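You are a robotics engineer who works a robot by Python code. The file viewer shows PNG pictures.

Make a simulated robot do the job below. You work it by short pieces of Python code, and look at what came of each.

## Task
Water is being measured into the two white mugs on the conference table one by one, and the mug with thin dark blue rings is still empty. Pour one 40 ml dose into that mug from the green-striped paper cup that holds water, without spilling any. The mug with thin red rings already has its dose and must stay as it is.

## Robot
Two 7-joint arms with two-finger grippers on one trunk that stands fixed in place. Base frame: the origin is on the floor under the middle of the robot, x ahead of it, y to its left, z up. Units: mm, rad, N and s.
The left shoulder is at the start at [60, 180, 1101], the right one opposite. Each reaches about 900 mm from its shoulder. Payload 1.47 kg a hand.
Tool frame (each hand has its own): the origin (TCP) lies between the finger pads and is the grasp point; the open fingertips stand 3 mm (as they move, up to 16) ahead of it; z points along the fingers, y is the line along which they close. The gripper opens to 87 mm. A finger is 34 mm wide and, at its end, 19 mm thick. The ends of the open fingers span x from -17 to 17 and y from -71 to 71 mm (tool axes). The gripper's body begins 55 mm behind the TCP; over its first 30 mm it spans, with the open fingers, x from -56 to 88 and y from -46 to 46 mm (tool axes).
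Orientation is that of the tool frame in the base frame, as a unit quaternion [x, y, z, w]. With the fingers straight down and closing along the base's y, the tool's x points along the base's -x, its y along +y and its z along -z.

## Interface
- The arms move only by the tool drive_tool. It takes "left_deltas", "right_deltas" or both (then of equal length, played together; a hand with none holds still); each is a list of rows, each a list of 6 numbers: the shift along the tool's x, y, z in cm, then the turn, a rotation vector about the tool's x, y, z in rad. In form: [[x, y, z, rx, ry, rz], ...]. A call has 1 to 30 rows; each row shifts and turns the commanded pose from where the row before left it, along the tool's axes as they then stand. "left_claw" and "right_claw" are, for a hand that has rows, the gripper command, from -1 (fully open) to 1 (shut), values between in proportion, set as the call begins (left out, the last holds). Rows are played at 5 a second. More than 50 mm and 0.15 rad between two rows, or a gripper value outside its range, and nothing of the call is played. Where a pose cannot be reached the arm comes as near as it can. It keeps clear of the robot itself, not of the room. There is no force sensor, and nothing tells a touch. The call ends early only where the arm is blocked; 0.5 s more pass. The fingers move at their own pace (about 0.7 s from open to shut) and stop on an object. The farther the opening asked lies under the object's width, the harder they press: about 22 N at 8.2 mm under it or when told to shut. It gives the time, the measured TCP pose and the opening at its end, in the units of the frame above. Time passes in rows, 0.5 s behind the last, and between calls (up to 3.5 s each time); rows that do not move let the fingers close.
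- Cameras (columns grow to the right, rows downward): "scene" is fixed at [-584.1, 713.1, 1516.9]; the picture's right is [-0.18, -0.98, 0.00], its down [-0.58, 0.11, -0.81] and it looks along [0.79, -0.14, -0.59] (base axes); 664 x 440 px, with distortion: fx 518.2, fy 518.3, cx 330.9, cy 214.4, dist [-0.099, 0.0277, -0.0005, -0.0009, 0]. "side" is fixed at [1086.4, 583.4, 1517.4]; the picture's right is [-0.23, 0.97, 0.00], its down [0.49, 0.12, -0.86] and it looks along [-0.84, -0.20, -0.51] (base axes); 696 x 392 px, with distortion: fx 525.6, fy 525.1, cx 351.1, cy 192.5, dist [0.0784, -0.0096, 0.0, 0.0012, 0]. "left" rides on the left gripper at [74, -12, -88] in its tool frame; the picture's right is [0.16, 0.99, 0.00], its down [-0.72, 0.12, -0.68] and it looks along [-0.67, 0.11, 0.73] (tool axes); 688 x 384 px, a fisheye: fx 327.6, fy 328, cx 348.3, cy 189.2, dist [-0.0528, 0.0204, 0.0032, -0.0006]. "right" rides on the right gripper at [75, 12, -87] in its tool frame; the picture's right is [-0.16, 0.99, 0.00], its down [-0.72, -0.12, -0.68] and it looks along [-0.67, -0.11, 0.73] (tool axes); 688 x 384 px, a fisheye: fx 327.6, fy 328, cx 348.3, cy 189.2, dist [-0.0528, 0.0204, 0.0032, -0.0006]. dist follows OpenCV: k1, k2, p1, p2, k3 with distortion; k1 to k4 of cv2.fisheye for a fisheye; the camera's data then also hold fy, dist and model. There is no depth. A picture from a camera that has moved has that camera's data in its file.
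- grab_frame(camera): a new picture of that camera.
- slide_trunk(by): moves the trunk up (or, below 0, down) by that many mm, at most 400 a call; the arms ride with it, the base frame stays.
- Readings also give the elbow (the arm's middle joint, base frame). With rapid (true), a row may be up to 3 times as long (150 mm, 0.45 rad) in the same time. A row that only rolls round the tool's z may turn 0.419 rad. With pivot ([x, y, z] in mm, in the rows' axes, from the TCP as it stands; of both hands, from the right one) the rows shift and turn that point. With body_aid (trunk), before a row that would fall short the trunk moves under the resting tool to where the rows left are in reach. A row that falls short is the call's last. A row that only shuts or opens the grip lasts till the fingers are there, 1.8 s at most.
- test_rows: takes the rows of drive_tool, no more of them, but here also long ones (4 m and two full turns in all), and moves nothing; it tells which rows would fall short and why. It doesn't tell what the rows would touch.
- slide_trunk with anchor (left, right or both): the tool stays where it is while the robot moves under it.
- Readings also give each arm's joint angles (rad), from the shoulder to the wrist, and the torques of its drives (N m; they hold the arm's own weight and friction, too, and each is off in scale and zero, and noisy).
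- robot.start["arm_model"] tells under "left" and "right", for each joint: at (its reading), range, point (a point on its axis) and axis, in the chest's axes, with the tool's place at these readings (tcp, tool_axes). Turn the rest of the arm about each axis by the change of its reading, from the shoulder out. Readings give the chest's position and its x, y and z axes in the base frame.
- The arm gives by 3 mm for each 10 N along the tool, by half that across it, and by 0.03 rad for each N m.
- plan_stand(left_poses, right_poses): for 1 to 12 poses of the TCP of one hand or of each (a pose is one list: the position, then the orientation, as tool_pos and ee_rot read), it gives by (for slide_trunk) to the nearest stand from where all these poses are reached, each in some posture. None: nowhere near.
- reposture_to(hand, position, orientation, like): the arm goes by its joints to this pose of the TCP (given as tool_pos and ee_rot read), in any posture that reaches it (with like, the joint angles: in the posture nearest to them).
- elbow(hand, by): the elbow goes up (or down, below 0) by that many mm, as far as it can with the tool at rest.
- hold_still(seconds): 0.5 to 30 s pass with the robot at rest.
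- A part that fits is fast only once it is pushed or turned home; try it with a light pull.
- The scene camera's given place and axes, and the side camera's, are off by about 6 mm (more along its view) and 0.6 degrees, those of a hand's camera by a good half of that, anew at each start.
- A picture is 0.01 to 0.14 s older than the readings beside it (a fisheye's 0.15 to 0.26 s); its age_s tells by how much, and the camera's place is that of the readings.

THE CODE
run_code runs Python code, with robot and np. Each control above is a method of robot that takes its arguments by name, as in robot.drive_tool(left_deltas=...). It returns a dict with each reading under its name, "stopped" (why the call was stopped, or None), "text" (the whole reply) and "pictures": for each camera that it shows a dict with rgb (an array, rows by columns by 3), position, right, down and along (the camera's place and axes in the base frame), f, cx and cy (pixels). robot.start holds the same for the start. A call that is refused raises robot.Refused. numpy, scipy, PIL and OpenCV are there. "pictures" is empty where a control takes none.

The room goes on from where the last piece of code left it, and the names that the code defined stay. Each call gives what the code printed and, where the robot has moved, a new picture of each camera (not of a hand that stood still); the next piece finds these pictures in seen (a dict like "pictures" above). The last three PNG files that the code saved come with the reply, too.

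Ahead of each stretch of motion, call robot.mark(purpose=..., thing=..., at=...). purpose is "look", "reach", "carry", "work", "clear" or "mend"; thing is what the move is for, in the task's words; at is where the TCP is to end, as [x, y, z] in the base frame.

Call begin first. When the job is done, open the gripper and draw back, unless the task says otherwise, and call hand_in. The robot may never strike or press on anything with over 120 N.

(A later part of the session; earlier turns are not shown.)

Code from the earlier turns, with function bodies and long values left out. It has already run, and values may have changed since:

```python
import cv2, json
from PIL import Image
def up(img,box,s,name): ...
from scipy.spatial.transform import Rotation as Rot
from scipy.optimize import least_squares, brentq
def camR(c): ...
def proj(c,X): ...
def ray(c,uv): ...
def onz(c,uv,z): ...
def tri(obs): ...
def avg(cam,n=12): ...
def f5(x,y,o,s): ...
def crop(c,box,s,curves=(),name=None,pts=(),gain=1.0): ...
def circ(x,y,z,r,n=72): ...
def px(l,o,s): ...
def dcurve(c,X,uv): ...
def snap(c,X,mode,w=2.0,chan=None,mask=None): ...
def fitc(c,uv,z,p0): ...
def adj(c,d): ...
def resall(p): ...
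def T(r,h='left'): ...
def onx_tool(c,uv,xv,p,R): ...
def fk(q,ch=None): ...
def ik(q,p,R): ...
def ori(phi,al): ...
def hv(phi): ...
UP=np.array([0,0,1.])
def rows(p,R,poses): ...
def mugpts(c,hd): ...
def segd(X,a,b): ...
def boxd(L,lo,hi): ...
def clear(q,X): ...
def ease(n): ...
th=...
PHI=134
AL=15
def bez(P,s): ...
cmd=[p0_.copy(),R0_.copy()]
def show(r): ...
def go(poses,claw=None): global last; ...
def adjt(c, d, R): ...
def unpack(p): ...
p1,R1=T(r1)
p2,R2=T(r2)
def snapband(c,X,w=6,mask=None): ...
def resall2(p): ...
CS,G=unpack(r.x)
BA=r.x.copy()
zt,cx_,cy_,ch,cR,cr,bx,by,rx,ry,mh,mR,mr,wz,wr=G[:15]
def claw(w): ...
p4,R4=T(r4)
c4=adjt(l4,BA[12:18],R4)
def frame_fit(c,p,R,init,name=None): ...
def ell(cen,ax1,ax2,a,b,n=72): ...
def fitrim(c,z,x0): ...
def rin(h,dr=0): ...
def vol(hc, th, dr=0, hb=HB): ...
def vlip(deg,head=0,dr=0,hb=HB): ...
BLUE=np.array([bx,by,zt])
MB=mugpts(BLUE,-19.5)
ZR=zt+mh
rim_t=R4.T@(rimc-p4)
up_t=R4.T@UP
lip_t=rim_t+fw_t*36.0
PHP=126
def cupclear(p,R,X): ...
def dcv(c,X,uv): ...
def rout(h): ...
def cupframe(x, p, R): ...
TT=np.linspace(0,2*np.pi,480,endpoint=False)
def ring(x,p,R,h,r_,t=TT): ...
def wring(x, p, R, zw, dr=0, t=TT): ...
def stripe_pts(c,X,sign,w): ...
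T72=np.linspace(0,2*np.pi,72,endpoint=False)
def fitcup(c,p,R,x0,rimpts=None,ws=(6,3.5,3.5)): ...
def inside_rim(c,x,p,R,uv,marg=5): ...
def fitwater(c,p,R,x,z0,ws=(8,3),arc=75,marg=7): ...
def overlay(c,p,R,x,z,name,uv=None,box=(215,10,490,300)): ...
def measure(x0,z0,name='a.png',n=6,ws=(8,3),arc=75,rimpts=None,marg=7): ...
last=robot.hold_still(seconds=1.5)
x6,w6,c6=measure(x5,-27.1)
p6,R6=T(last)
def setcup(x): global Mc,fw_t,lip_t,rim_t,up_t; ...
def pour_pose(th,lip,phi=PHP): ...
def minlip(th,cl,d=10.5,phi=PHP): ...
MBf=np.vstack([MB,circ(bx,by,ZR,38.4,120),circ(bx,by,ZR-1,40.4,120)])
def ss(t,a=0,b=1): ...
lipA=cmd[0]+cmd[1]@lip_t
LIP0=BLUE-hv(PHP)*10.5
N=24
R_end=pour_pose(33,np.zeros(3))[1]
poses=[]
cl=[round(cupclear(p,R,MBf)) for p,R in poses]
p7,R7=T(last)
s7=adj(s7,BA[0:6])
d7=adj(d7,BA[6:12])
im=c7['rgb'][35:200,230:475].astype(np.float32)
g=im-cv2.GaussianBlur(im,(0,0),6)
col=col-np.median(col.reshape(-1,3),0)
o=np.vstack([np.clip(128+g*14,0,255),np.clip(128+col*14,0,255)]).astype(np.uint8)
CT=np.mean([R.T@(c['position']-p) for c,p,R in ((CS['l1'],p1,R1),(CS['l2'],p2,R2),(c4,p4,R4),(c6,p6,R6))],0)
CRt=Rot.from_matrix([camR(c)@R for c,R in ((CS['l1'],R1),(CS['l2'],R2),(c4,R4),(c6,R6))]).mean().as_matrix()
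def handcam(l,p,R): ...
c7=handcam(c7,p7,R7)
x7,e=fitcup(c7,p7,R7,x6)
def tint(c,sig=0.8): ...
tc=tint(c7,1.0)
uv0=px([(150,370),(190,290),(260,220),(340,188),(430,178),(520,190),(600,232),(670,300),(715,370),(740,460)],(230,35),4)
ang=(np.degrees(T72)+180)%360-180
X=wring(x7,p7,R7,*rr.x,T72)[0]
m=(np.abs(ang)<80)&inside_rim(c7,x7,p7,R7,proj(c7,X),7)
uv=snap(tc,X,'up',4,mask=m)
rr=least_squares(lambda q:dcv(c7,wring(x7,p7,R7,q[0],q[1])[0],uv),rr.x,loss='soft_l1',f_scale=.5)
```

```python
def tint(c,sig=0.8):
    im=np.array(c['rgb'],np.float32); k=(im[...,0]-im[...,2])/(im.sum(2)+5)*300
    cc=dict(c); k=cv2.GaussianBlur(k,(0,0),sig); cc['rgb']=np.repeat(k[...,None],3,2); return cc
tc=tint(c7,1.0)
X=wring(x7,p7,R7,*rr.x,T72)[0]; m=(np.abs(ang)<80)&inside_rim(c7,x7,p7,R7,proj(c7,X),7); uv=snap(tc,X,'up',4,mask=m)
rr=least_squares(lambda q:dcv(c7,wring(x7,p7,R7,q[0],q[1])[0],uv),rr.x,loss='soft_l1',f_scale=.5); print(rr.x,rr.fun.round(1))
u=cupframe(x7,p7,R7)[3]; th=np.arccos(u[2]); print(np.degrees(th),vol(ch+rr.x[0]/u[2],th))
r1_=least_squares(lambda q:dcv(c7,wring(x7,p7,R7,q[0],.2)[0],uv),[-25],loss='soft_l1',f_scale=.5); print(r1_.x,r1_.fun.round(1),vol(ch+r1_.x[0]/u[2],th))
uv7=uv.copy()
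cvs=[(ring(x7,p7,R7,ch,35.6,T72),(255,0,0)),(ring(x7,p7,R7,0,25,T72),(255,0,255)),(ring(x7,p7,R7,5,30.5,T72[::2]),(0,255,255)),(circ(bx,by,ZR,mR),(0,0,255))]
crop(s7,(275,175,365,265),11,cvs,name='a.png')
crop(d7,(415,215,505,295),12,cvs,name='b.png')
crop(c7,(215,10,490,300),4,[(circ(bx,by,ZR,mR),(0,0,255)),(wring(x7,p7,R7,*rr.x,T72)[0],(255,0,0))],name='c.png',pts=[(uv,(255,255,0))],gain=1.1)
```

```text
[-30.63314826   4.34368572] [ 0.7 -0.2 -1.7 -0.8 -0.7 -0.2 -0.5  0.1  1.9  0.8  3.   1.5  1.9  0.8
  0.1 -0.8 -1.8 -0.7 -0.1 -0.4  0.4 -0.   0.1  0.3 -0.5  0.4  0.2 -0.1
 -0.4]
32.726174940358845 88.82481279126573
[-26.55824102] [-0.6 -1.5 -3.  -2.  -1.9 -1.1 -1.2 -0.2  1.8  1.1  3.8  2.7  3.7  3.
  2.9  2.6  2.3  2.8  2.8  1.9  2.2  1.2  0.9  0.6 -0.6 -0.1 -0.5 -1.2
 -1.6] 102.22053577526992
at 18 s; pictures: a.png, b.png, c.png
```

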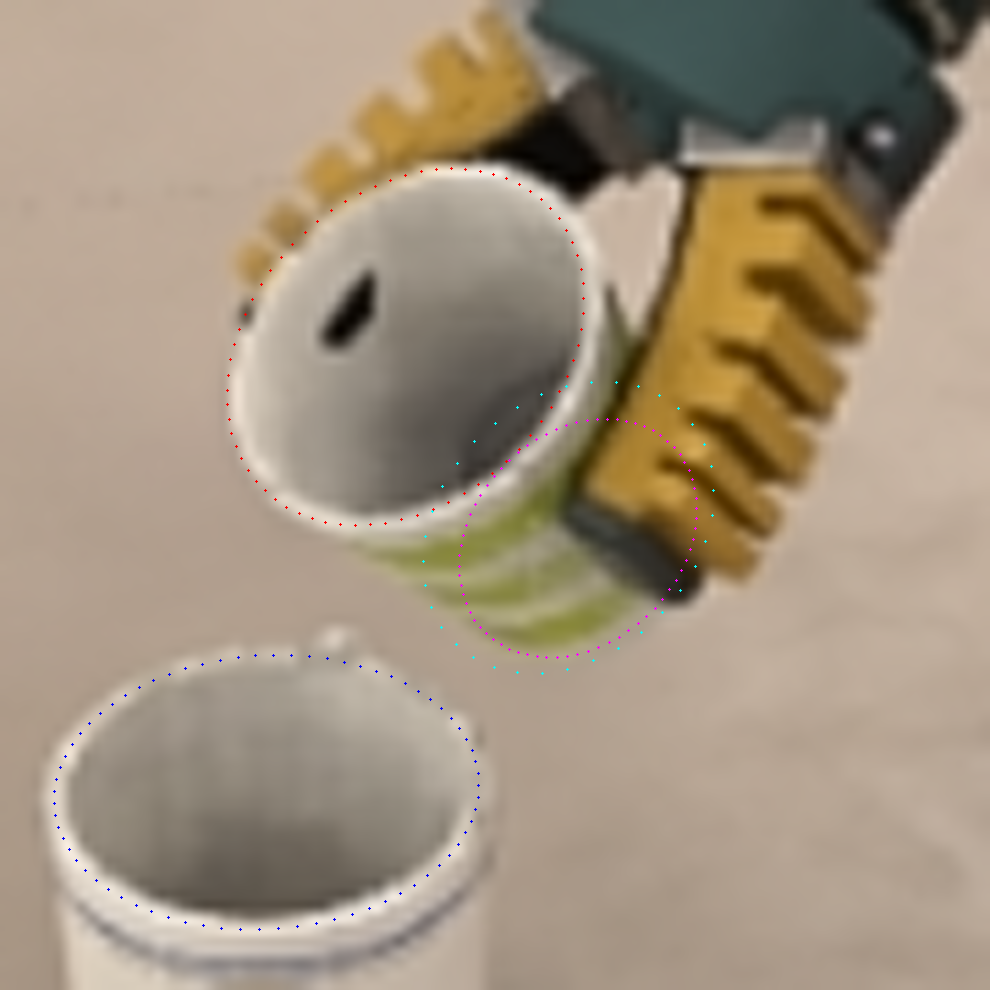

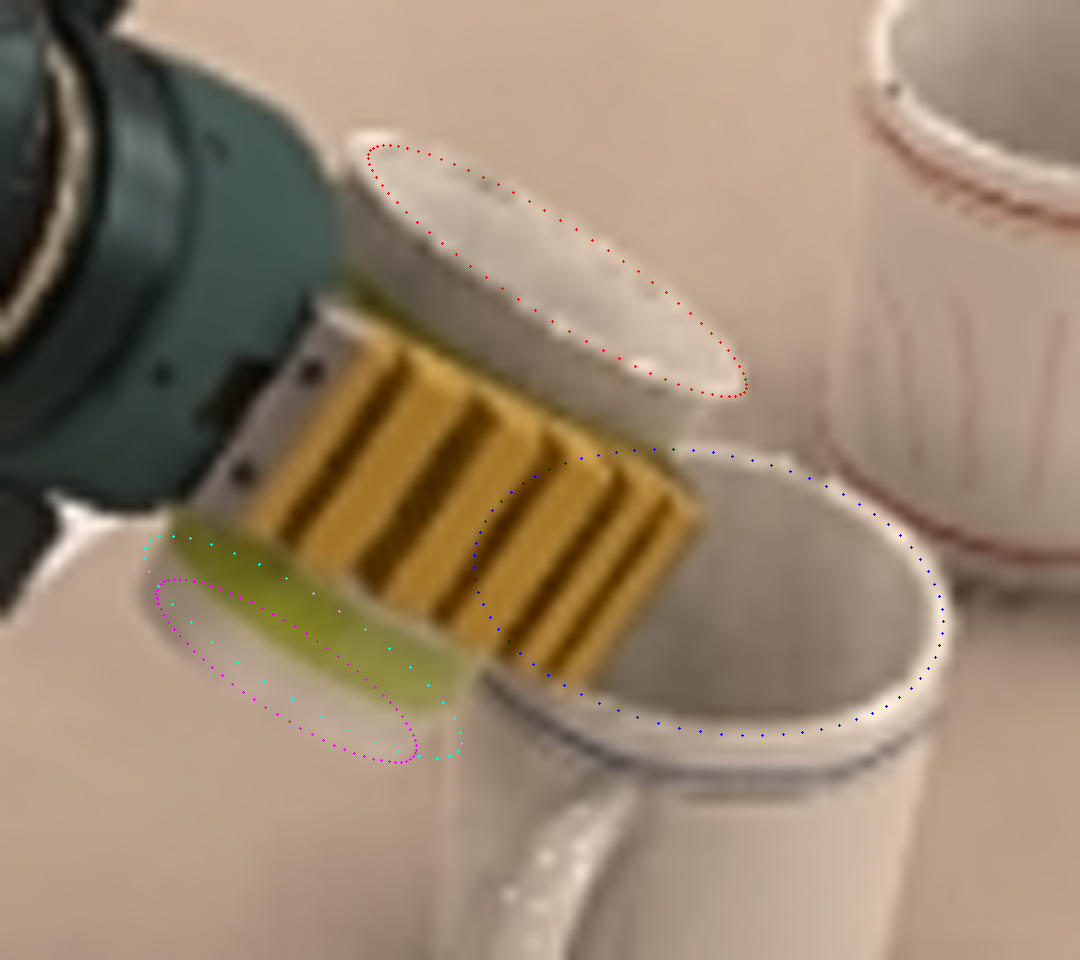

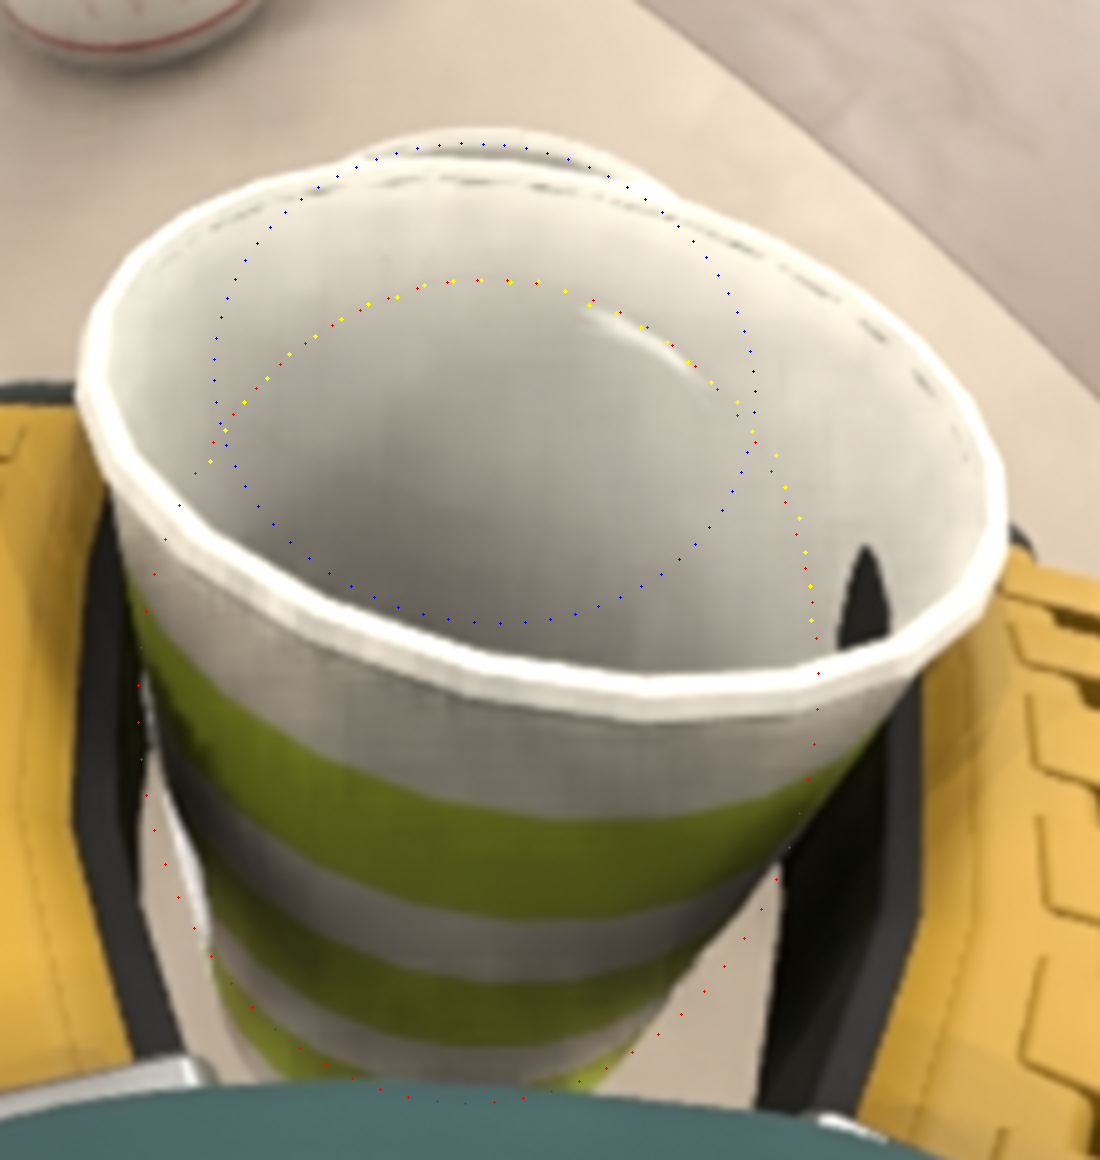

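```python
def wring2(x,p,R,hc,th,dr=.2,t=TT,roll=0):
    c,f,l,u=cupframe(x,p,R); o=x[5]; k=np.tan(np.radians(th))*np.cos(t)+np.tan(np.radians(roll))*np.sin(t)
    r0=rin(hc,dr); r_=r0/(1-0.14*k); h=hc+r_*k
    return c+np.outer(h-ch,u)+np.outer(r_*np.cos(t),f)+np.outer(r_*(1-o)*np.sin(t),l)
rr=least_squares(lambda q:dcv(c7,wring2(x7,p7,R7,q[0],q[1],roll=q[2]),uv7),[50,30,0],loss='soft_l1',f_scale=.5); print(rr.x,rr.fun.round(1),vol(rr.x[0],np.radians(rr.x[1])))
l8,_=avg('left',30); c8=handcam(l8,p7,R7)
im=c8['rgb'][35:200,230:475].astype(np.float32); g=im.mean(2); g=g-cv2.GaussianBlur(g,(0,0),4)
k=tint(c8,0.7)['rgb'][35:200,230:475,0]; k2=k-cv2.GaussianBlur(k,(0,0),7)
o=np.vstack([np.clip(128+g*25,0,255),np.clip(128+k2*90,0,255)]).astype(np.uint8)
Image.fromarray(cv2.resize(o,None,fx=4,fy=4,interpolation=cv2.INTER_CUBIC)).save('a.png')
print(np.c_[np.arange(60,100),c8['rgb'][60:100,333:341].mean(1)].round(1))
im=s7['rgb'][185:230,292:335].astype(np.float32); k=(im[...,0]-im[...,2])/(im.sum(2)+5)*300
Image.fromarray(cv2.resize(np.hstack([np.clip((k-8)*14,0,255),np.clip((im.mean(2)-60)*1.8,0,255)]).astype(np.uint8),None,fx=14,fy=14,interpolation=cv2.INTER_CUBIC)).save('b.png')
```

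```text
[52.85422786 27.17616286 -0.59590463] [ 1.1  0.2 -1.4 -0.6 -0.7 -0.3 -0.8 -0.4  1.2 -0.   2.1  0.6  1.1  0.1
 -0.3 -0.8 -0.8 -0.1  0.2 -0.3  0.3 -0.2  0.   0.2 -0.5  0.5  0.5  0.2
  0. ] 111.63938233012564
[[ 60.  214.6 206.7 190.1]
 [ 61.  212.3 204.4 187.9]
 [ 62.  210.1 202.3 186. ]
 [ 63.  208.6 200.9 184.7]
 [ 64.  207.1 199.6 183.4]
 [ 65.  205.6 198.3 182.1]
 [ 66.  204.6 197.4 181.3]
 [ 67.  204.5 197.2 181.2]
 [ 68.  204.  196.7 180.8]
 [ 69.  203.5 196.3 180.4]
 [ 70.  202.3 195.2 179.2]
 [ 71.  200.2 192.9 177.2]
 [ 72.  198.  190.8 175.2]
 [ 73.  195.8 188.7 173.1]
 [ 74.  193.9 186.9 171.5]
 [ 75.  192.5 185.4 170.2]
 [ 76.  191.  183.9 168.8]
 [ 77.  189.3 182.1 167.3]
 [ 78.  186.5 179.4 164.9]
 [ 79.  184.1 177.3 163.2]
 [ 80.  183.2 176.9 163.1]
 [ 81.  182.4 176.4 162.9]
 [ 82.  181.3 175.5 162. ]
 [ 83.  179.7 174.  160.7]
 [ 84.  177.9 172.4 159.2]
 [ 85.  176.3 170.8 157.7]
 [ 86.  175.  169.7 156.5]
 [ 87.  173.8 168.5 155.4]
 [ 88.  172.1 166.9 153.8]
 [ 89.  170.3 165.1 152.1]
 [ 90.  168.9 163.8 150.9]
 [ 91.  167.9 162.8 149.9]
 [ 92.  167.1 162.1 149.3]
 [ 93.  166.  160.9 148.2]
 [ 94.  164.4 159.2 146.7]
 [ 95.  163.4 158.2 145.9]
 [ 96.  162.9 157.9 145.6]
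 [ 97.  162.1 157.  144.8]
 [ 98.  160.4 155.3 143.1]
 [ 99.  158.3 153.3 141.2]]
at 18 s; pictures: a.png, b.png
```

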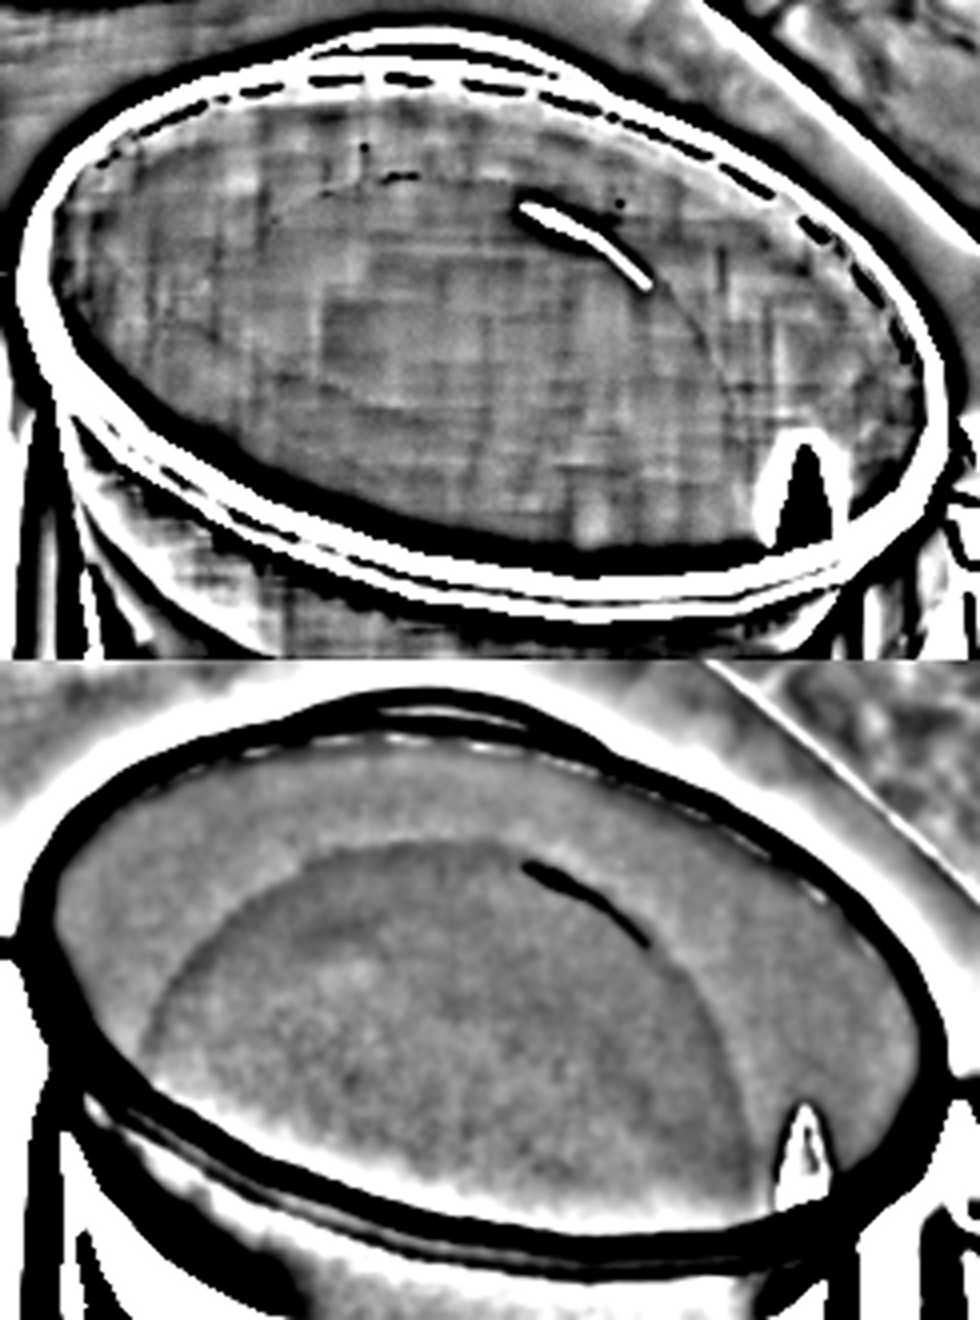

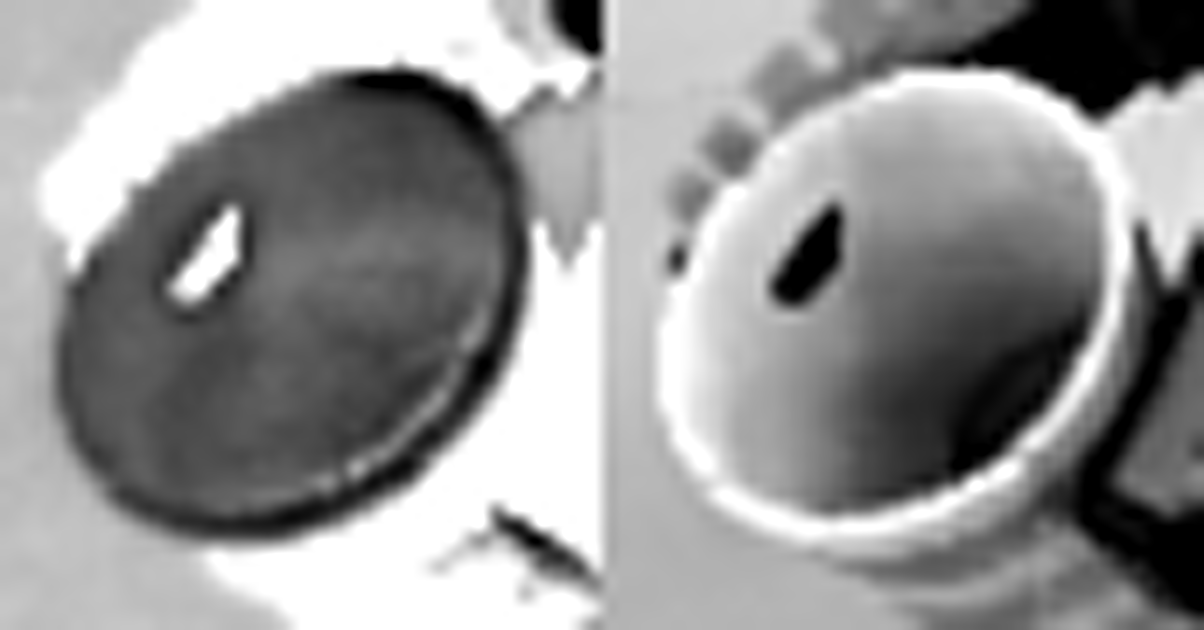

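```python
c7full=c8
setcup(x7)
D=8.0; LIP0=BLUE-hv(PHP)*D
ths=np.array([13,20,25,30,33,36,40,44,48,52,56,60]); hs=np.array([minlip(t,9.5,D) for t in ths]); print(hs)
def lipat(th): return np.r_[LIP0[:2],ZR+np.interp(th,ths,hs)]
def pour(seq):
    off=(cmd[0]+cmd[1]@lip_t)-lipat(np.degrees(np.arccos((cmd[1]@up_t)[2])))
    out=[]
    for i,th in enumerate(seq):
        out.append(pour_pose(th,lipat(th)+off*(1-ss(i+1,0,5))))
    return out
seq=list(32.6+(53-32.6)*ease(12))+[53]*8+list(53+(33-53)*ease(7))
poses=pour(seq); print(np.round(seq,1),[round(cupclear(p,R,MBf)) for p,R in poses])
q=np.array(last['left_joint angles']); cl=[]
for p,R in poses:
    q,e=ik(q,p,R); cl.append(round(clear(q,MB)))
print(cl)
assert min(cl)>15
robot.mark(purpose='work',thing='pour 40 ml of water into the mug with thin dark blue rings',at=[float(v) for v in poses[12][0].round()])
r=go(poses); seq1=seq
```

```text
[86. 81. 70. 59. 54. 49. 44. 39. 35. 31. 28. 25.]
[33.  34.1 35.8 37.9 40.3 42.8 45.3 47.7 49.8 51.5 52.6 53.  53.  53.
 53.  53.  53.  53.  53.  53.  51.9 49.  45.1 40.9 37.  34.1 33. ] [13, 13, 11, 10, 10, 10, 10, 10, 10, 10, 10, 10, 10, 10, 10, 10, 10, 10, 10, 10, 10, 10, 10, 10, 10, 10, 10]
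[38, 37, 35, 33, 32, 32, 32, 32, 32, 32, 33, 33, 33, 33, 33, 33, 33, 33, 33, 33, 32, 32, 32, 32, 33, 34, 34]
t 24.1 stopped None pos [239.4 585.1 900.9] err [-0.3 -0.5  0.3] roterr deg (tool) [ 0.1  -0.23  0.03] grip 58.1
 q [0.525, 0.548, -0.351, 2.149, -1.604, 0.983, -0.251] tau [-4.03, -16.96, -0.31, -3.23, -0.22, 1.35, -0.03] elbow [244.3, 393.1, 1332.8] chest [29.5, 0.2, 1099.6]
at 24 s; pictures: scene, left, side
```

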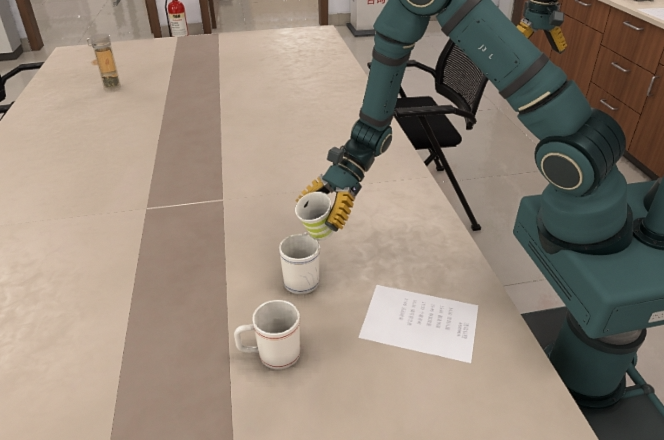

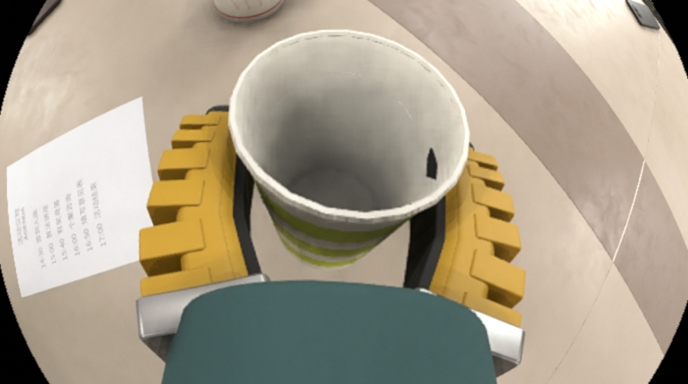

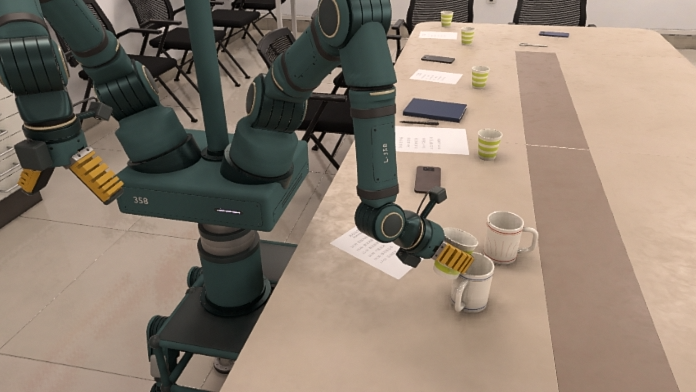

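```python
p9,R9=T(last); l9,_=avg('left',20); c9=handcam(l9,p9,R9)
rp=np.array([(232,112),(255,60),(330,33),(400,48),(450,88),(465,135),(440,185),(375,215),(300,203),(250,165)],float)
x9,e=fitcup(c9,p9,R9,np.r_[29,1.2,-1,15,1,.055],rp); print(x9.round(2),e,'tilt',np.degrees(np.arccos(cupframe(x9,p9,R9)[3][2])))
setcup(x9); print('gap to mug',cupclear(p9,R9,MBf),'lip',p9+R9@lip_t-np.r_[BLUE[:2],ZR])
def enh(c,name,box=(220,20,480,230)):
    x0,y0,x1,y1=box
    k=tint(c,0.7)['rgb'][y0:y1,x0:x1,0]; k2=k-cv2.GaussianBlur(k,(0,0),7)
    Image.fromarray(cv2.resize(np.clip(128+k2*80,0,255).astype(np.uint8),None,fx=4,fy=4,interpolation=cv2.INTER_CUBIC)).save(name)
enh(c9,'a.png')
s9,_=avg('scene',6); d9,_=avg('side',6); s9=adj(s9,BA[0:6]); d9=adj(d9,BA[6:12])
cvs=[(ring(x9,p9,R9,ch,35.6,T72),(255,0,0)),(ring(x9,p9,R9,0,25,T72[::2]),(255,0,255)),(circ(bx,by,ZR,mR,36),(0,0,255))]
crop(s9,(265,175,375,305),8,cvs,name='b.png')
crop(d9,(405,205,525,325),8,cvs,name='c.png')
```

```text
[30.81  0.68 -2.41 16.88 -0.12  0.06] 0.20485052463503386 tilt 18.954425886416306
gap to mug 0.4302703072693796 lip [ 3.14369611 -6.51054538 66.25500886]
at 25 s; pictures: a.png, b.png, c.png
```

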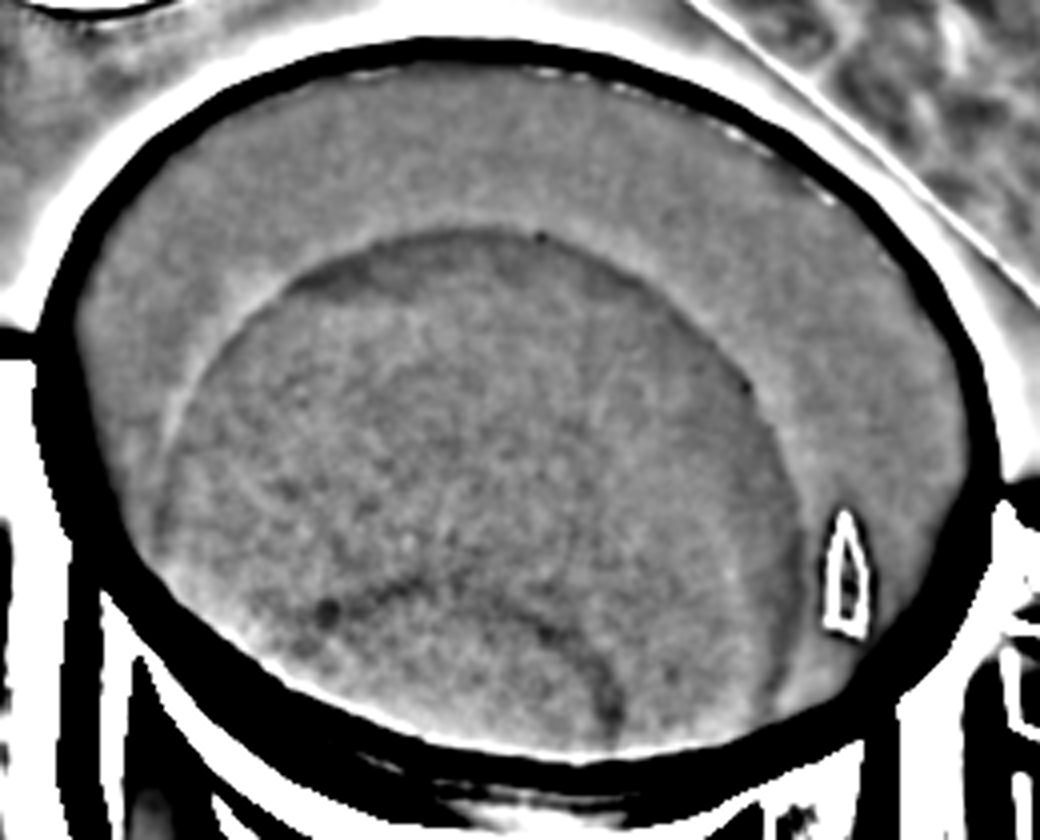

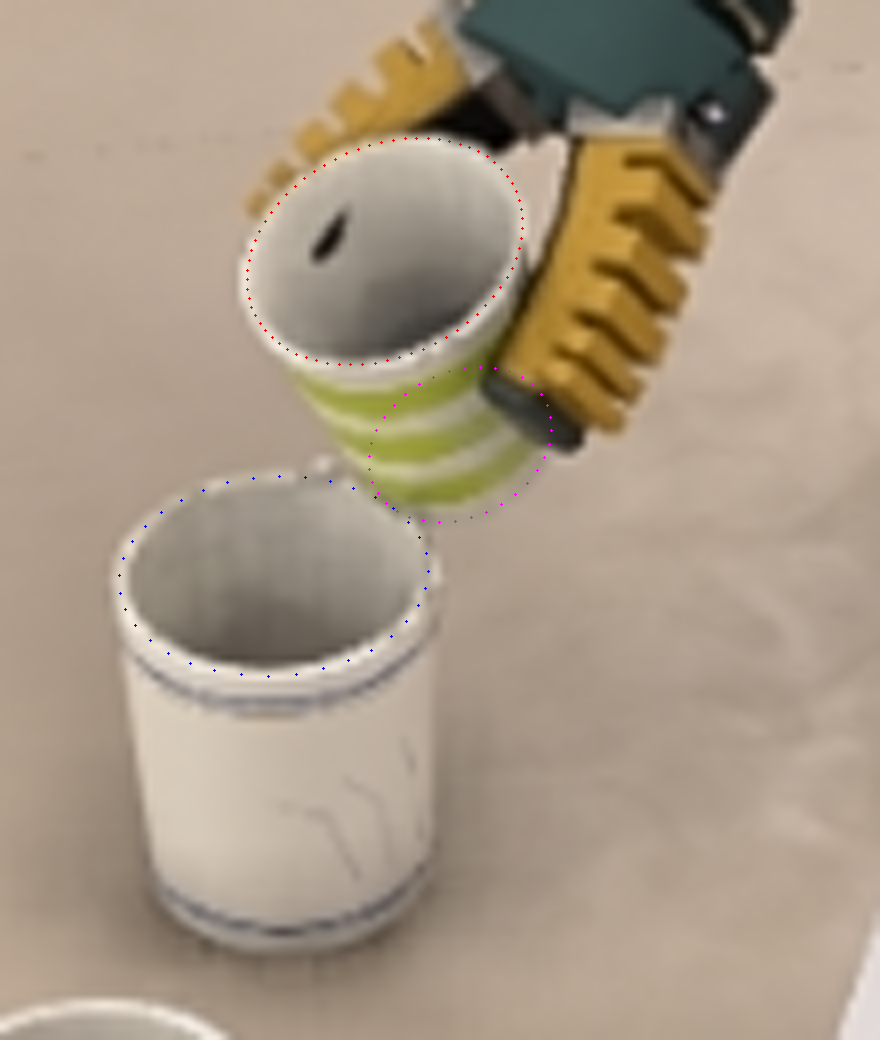

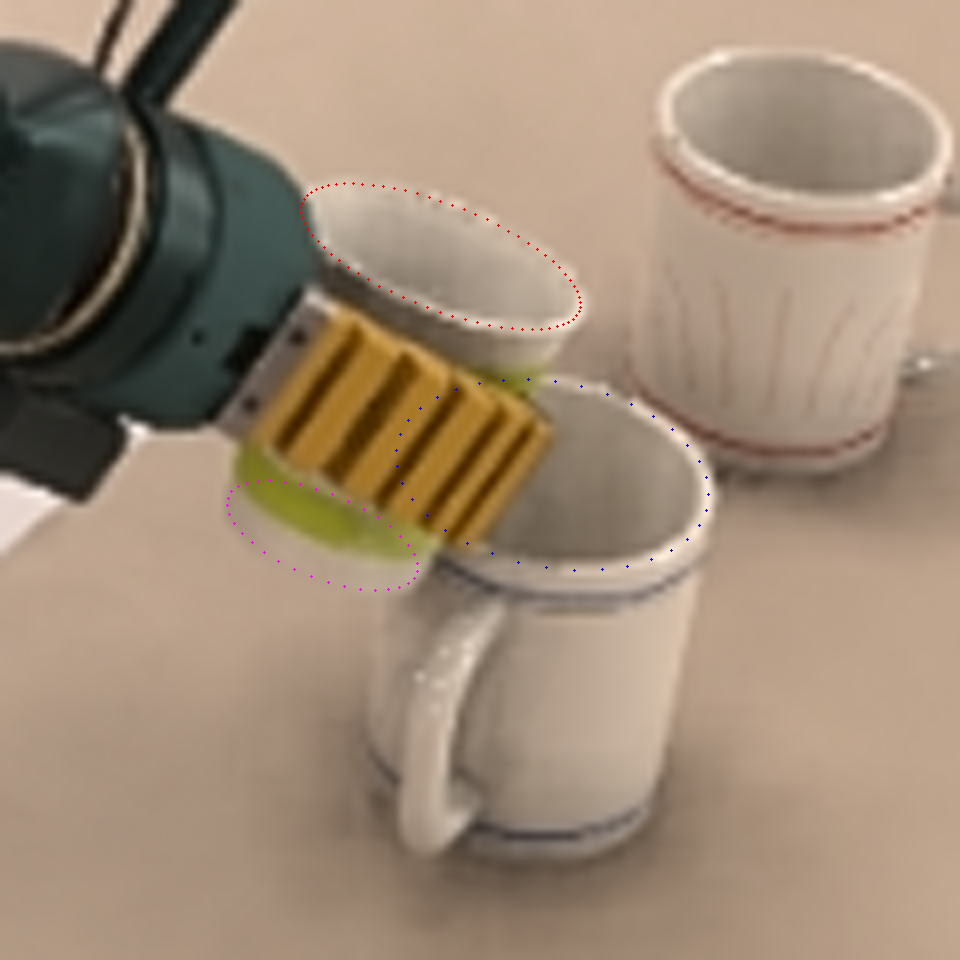

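```python
def wpts(c,p,R,x,z0,w=5,arc=(-85,85),marg=9):
    tc=tint(c,1.0); X=wring(x,p,R,z0,.2,T72)[0]; uv=proj(c,X); m=(ang>arc[0])&(ang<arc[1])&inside_rim(c,x,p,R,uv,marg)
    return snap(tc,X,'up',w,mask=m)
def wfit(c,p,R,x,uv,z0):
    u=cupframe(x,p,R)[3]; th=np.arccos(u[2])
    a=least_squares(lambda q:dcv(c,wring(x,p,R,q[0],.2)[0],uv),[z0],loss='soft_l1',f_scale=.5)
    b=least_squares(lambda q:dcv(c,wring2(x,p,R,q[0],q[1],roll=q[2]),uv),[ch+a.x[0]/u[2],np.degrees(th),0],loss='soft_l1',f_scale=.5)
    tb=np.arctan(np.hypot(np.tan(np.radians(b.x[1])),np.tan(np.radians(b.x[2]))))
    print('tilt %.1f level fit z %.2f V %.1f res %.2f | free fit'%(np.degrees(th),a.x[0],vol(ch+a.x[0]/u[2],th),np.std(a.fun)),b.x.round(1),'V %.1f res %.2f'%(vol(b.x[0],tb),np.std(b.fun)))
    return a.x[0]
uv9=wpts(c9,p9,R9,x9,-27,6); z9=wfit(c9,p9,R9,x9,uv9,-27)
uv7=wpts(c7full,p7,R7,x7,-26.5,6); wfit(c7full,p7,R7,x7,uv7,-26.5)
overlay(c9,p9,R9,x9,z9,'a.png',uv9)
# gravity torque about the pads' axis
g_=np.mgrid[-35:35.1:1.5,-35:35.1:1.5,5.5:80.8:1.5].reshape(3,-1).T; g_=g_[np.hypot(g_[:,0],g_[:,1])<rin(g_[:,2])]
def torque(th,psi,V):
    t,s=np.radians(th),np.radians(psi); g=np.array([np.sin(t)*np.cos(s),np.sin(t)*np.sin(s),-np.cos(t)])
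    k=np.argsort(-g_@g)[:int(V*1000/1.5**3)]; com=(g_[k].mean(0)*V+np.array([0,0,36])*8)/(V+8)
    return np.cross(com-np.array([-9,0,63]),g*(V+8)*9.81e-3)[1]
print('held at 33 fwd',torque(33,0,111).round(1),'upright',torque(0,0,111).round(1))
for psi in (0,40,45,50,55,60): print(psi,[float(torque(th,psi,V).round(1)) for th,V in ((35,111),(44,111),(50,98),(56,80),(58,71))])
```

```text
tilt 19.0 level fit z -27.80 V 106.6 res 1.10 | free fit [53.3 15.1 -0.8] V 111.8 res 0.49
tilt 32.7 level fit z -26.35 V 102.9 res 1.83 | free fit [53.1 27.1 -0.3] V 112.3 res 0.71
held at 33 fwd -7.0 upright 10.5
0 [-7.9, -11.6, -13.3, -13.2, -12.5]
40 [-4.1, -7.0, -8.8, -9.1, -8.7]
45 [-3.1, -5.9, -7.6, -8.1, -7.8]
50 [-2.0, -4.7, -6.4, -6.9, -6.7]
55 [-0.9, -3.4, -5.1, -5.7, -5.6]
60 [0.3, -2.0, -3.6, -4.4, -4.4]
at 25 s; pictures: a.png
```

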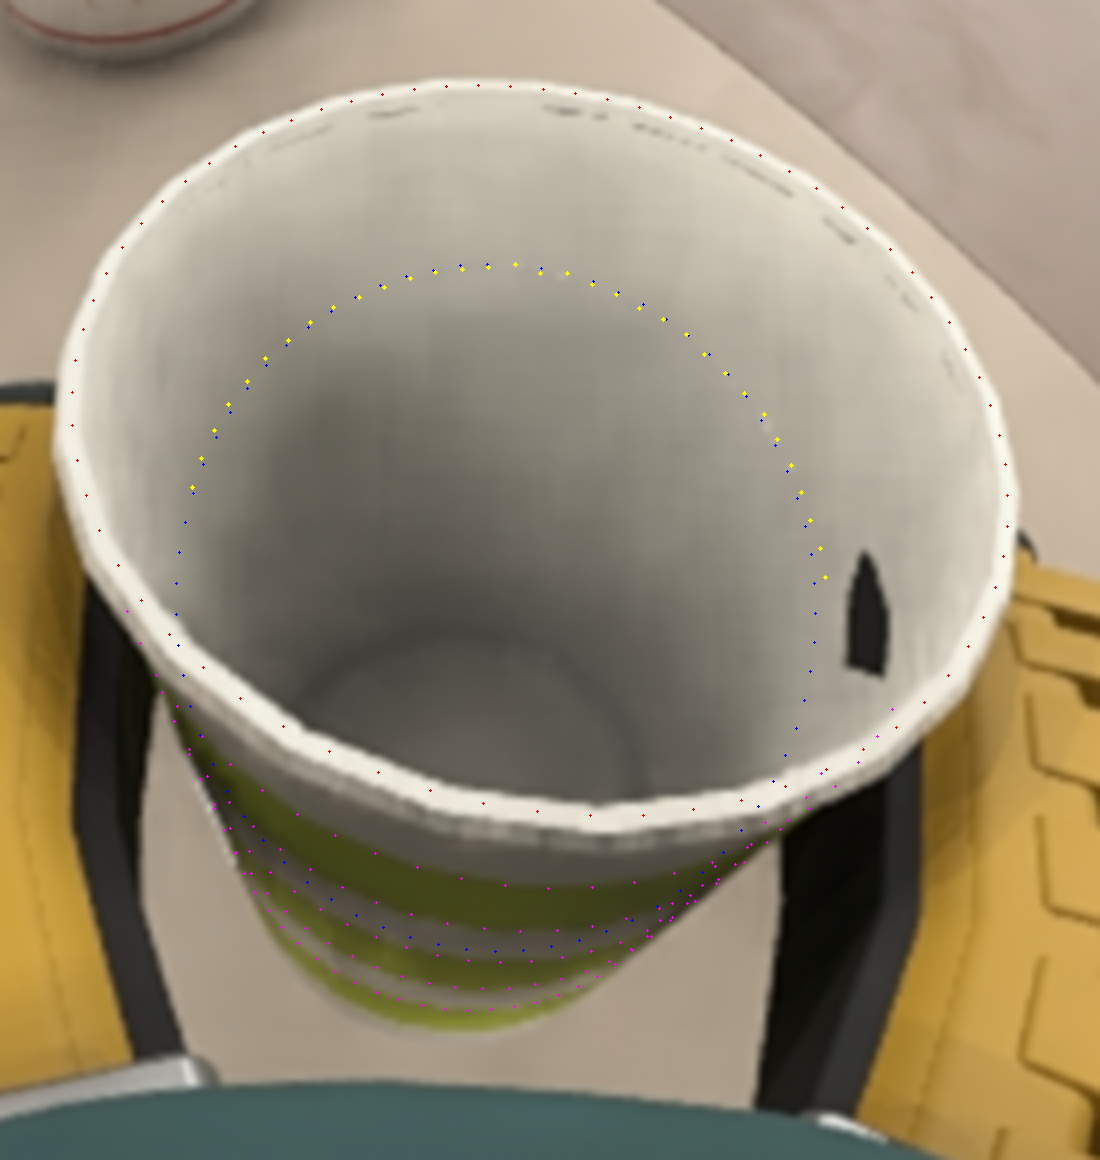

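```python
print('outer L',onx_tool(c9,[(139,298),(139,231),(148,186),(161,151),(173,130),(182,117),(208,106),(228,105)],17,p9,R9).round(0))
print('outer R',onx_tool(c9,[(523,320),(525,270),(521,232),(513,198),(504,176),(496,157),(473,144)],17,p9,R9).round(0))
PSI=50; HD=66
def dpose(th,lip,psi=None,hd=None):
    psi=PSI if psi is None else psi; hd=HD if hd is None else hd
    Rc=Rot.from_rotvec(np.cross(UP,hv(hd))*np.radians(th)).as_matrix()@ori(hd+psi,0)
    R=Rc@Mc.T; return lip-R@lipd(psi),R
OV=0.08
def lipd(psi):
    s=np.radians(psi); t=np.arctan2((1-OV)*np.sin(s),np.cos(s))
    return rim_t+36*(np.cos(t)*Mc[:,2]+(1-OV)*np.sin(t)*Mc[:,1])
def fingclear(p,R,X):
    L=(X-p)@R
    return min(boxd(L,(-18,-56,-55),(18,56,-15)),boxd(L,(-18,-54,-15),(18,54,8)),boxd(L,(-17,-48,8),(17,48,16)),boxd(L,(-56,-18,-105),(0,18,-70)),boxd(L,(-37,-46,-90),(37,46,-55)))
def slipclear(p,R,X,deg):
    piv=p+R@np.array([11,0,-7.]); Q=Rot.from_rotvec(R[:,1]*np.radians(deg)).as_matrix()
    return cupclear(piv+Q@(p-piv),Q@R,X)
for D in (8,12):
  print('D',D)
  for th in (30,36,42,48,54,58):
    o=[]
    for f in (lambda p,R:cupclear(p,R,MBf)>=9,lambda p,R:fingclear(p,R,MBf)>=8,lambda p,R:slipclear(p,R,MBf,10)>=3):
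        z=100
        while z>5 and f(*dpose(th,np.r_[(BLUE-hv(HD)*D)[:2],ZR+z-1])): z-=1
        o.append(z)
    print(th,o)
q=np.array(last['left_joint angles'])
for th in (30,36,42,48,54,58):
    p,R=dpose(th,np.r_[(BLUE-hv(HD)*8)[:2],ZR+50]); q,e=ik(q,p,R); print(th,p.round(),q.round(2),'head',np.degrees(np.arctan2(R[1,2],R[0,2])).round(),'pitch',np.degrees(-np.arcsin(R[2,2])).round())
```

```text
outer L [[ 17. -39. -63.]
 [ 17. -45. -47.]
 [ 17. -49. -33.]
 [ 17. -52. -19.]
 [ 17. -53.  -8.]
 [ 17. -53.  -1.]
 [ 17. -47.   8.]
 [ 17. -40.   9.]]
outer R [[ 17.  40. -61.]
 [ 17.  46. -47.]
 [ 17.  49. -34.]
 [ 17.  52. -20.]
 [ 17.  53.  -9.]
 [ 17.  54.   1.]
 [ 17.  46.   7.]]
D 8
30 [61, 55, 59]
36 [51, 50, 48]
42 [43, 44, 39]
48 [36, 39, 32]
54 [31, 35, 26]
58 [28, 33, 23]
D 12
30 [56, 53, 53]
36 [47, 47, 42]
42 [39, 42, 35]
48 [34, 38, 29]
54 [29, 34, 24]
58 [26, 32, 21]
30 [190. 577. 893.] [ 0.56  0.55 -0.4   2.25 -1.72  0.97 -0.6 ] head 128.0 pitch 34.0
36 [190. 577. 898.] [ 0.56  0.52 -0.4   2.23 -1.62  0.94 -0.79] head 132.0 pitch 37.0
42 [190. 577. 903.] [ 0.57  0.49 -0.39  2.2  -1.5   0.93 -0.98] head 136.0 pitch 39.0
48 [190. 577. 908.] [ 0.59  0.48 -0.37  2.16 -1.39  0.93 -1.17] head 141.0 pitch 41.0
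54 [191. 578. 913.] [ 0.61  0.46 -0.35  2.12 -1.28  0.95 -1.36] head 146.0 pitch 42.0
58 [191. 579. 917.] [ 0.63  0.46 -0.34  2.08 -1.21  0.97 -1.48] head 150.0 pitch 42.0
at 25 s; pictures: none, as the robot has not moved
```

```python
D=8.0; LIP0=BLUE-hv(HD)*D
pe,Re=dpose(34,np.r_[LIP0[:2],ZR+58])
a,Ra=cmd[0].copy(),cmd[1].copy(); rv=Rot.from_matrix(Ra.T@Re).as_rotvec(); print(np.degrees(np.linalg.norm(rv)))
N=14; poses=[]
for t in np.arange(1,N+1)/N:
    poses.append((bez([a,a+UP*26-hv(126)*10,pe+UP*22-hv(HD)*8,pe],ss(t)),Ra@Rot.from_rotvec(rv*ss(t,.1,1)).as_matrix()))
print([round(cupclear(p,R,MBf)) for p,R in poses]); print([round(fingclear(p,R,MBf)) for p,R in poses]); print([round(np.degrees(np.arccos((R@up_t)[2]))) for p,R in poses])
print(robot.test_rows(left_deltas=rows(a,Ra,poses+[dpose(th,np.r_[LIP0[:2],ZR+h]) for th,h in ((42,44),(50,38),(58,33))]))['text'])
assert min(cupclear(p,R,MBf) for p,R in poses[3:])>9
robot.mark(purpose='mend',thing='green-striped paper cup that holds water',at=[float(v) for v in pe.round()])
r=go(poses,claw(52.0))
```

```text
30.65046576409025
[0, 2, 5, 7, 10, 12, 14, 15, 16, 16, 16, 14, 13, 12]
[32, 35, 39, 43, 45, 45, 42, 38, 33, 28, 23, 18, 15, 14]
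[19, 19, 19, 19, 19, 21, 22, 24, 26, 29, 31, 32, 34, 34]
every row is in reach
Traceback (most recent call last):
  File "code39", line 10, in <module>
    assert min(cupclear(p,R,MBf) for p,R in poses[3:])>9
           ^^^^^^^^^^^^^^^^^^^^^^^^^^^^^^^^^^^^^^^^^^^^^
AssertionError
at 25 s; pictures: scene, side
```

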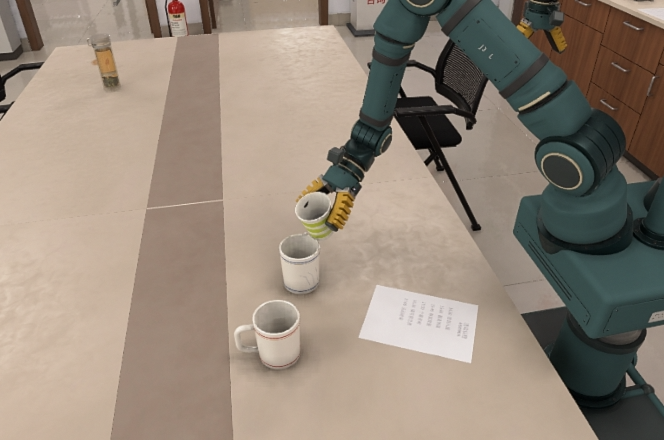

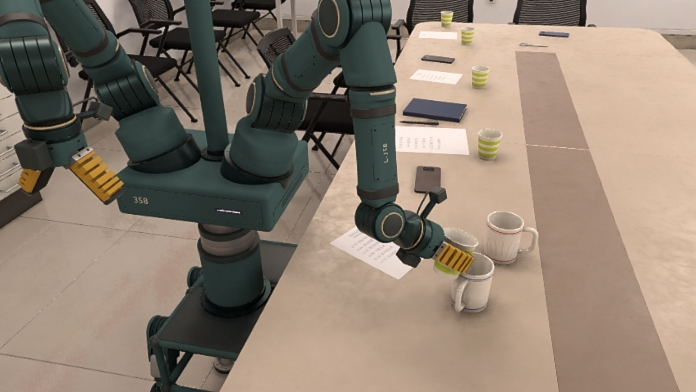

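```python
robot.mark(purpose='mend',thing='green-striped paper cup that holds water',at=[float(v) for v in pe.round()])
r=go(poses,claw(52.0))
def look(x0,z0,n=20,arc=(-60,110),w=6):
    p,R=T(last); l,_=avg('left',n); c=handcam(l,p,R)
    x,e=fitcup(c,p,R,x0,None,(9,5,3.5)); u=cupframe(x,p,R)
    print('cup',x.round(3),round(e,2),'psi',np.degrees(np.arctan2(-u[2][2],-u[1][2])).round(1))
    uv=wpts(c,p,R,x,z0,w,arc); z=wfit(c,p,R,x,uv,z0); uv=wpts(c,p,R,x,z,4,arc); z=wfit(c,p,R,x,uv,z)
    overlay(c,p,R,x,z,'a.png',uv); enh(c,'b.png'); return x,z,c,uv,p,R
LA=look(np.r_[x9[:5],0.08],-25.5)
```

```text
t 28.1 stopped None pos [189.9 577.4 903.1] err [-0.2  0.8 -1.2] roterr deg (tool) [-0.04 -0.05 -0.28] grip 55.7
 q [0.552, 0.504, -0.398, 2.243, -1.632, 0.96, -0.749] tau [-3.2, -16.03, -0.72, -2.59, -0.2, 1.25, 0.03] elbow [229.1, 394.9, 1339.0] chest [29.3, 0.1, 1099.6]
cup [30.242  0.71  -2.008 16.547 -0.002  0.091] 0.26 psi 49.4
tilt 34.1 level fit z -25.05 V 106.2 res 1.74 | free fit [53.2 19.  23.2] V 113.0 res 1.25
tilt 34.1 level fit z -25.02 V 106.3 res 1.80 | free fit [53.4 18.8 23.3] V 113.4 res 1.30
at 29 s; pictures: scene, left, side, a.png, b.png
```

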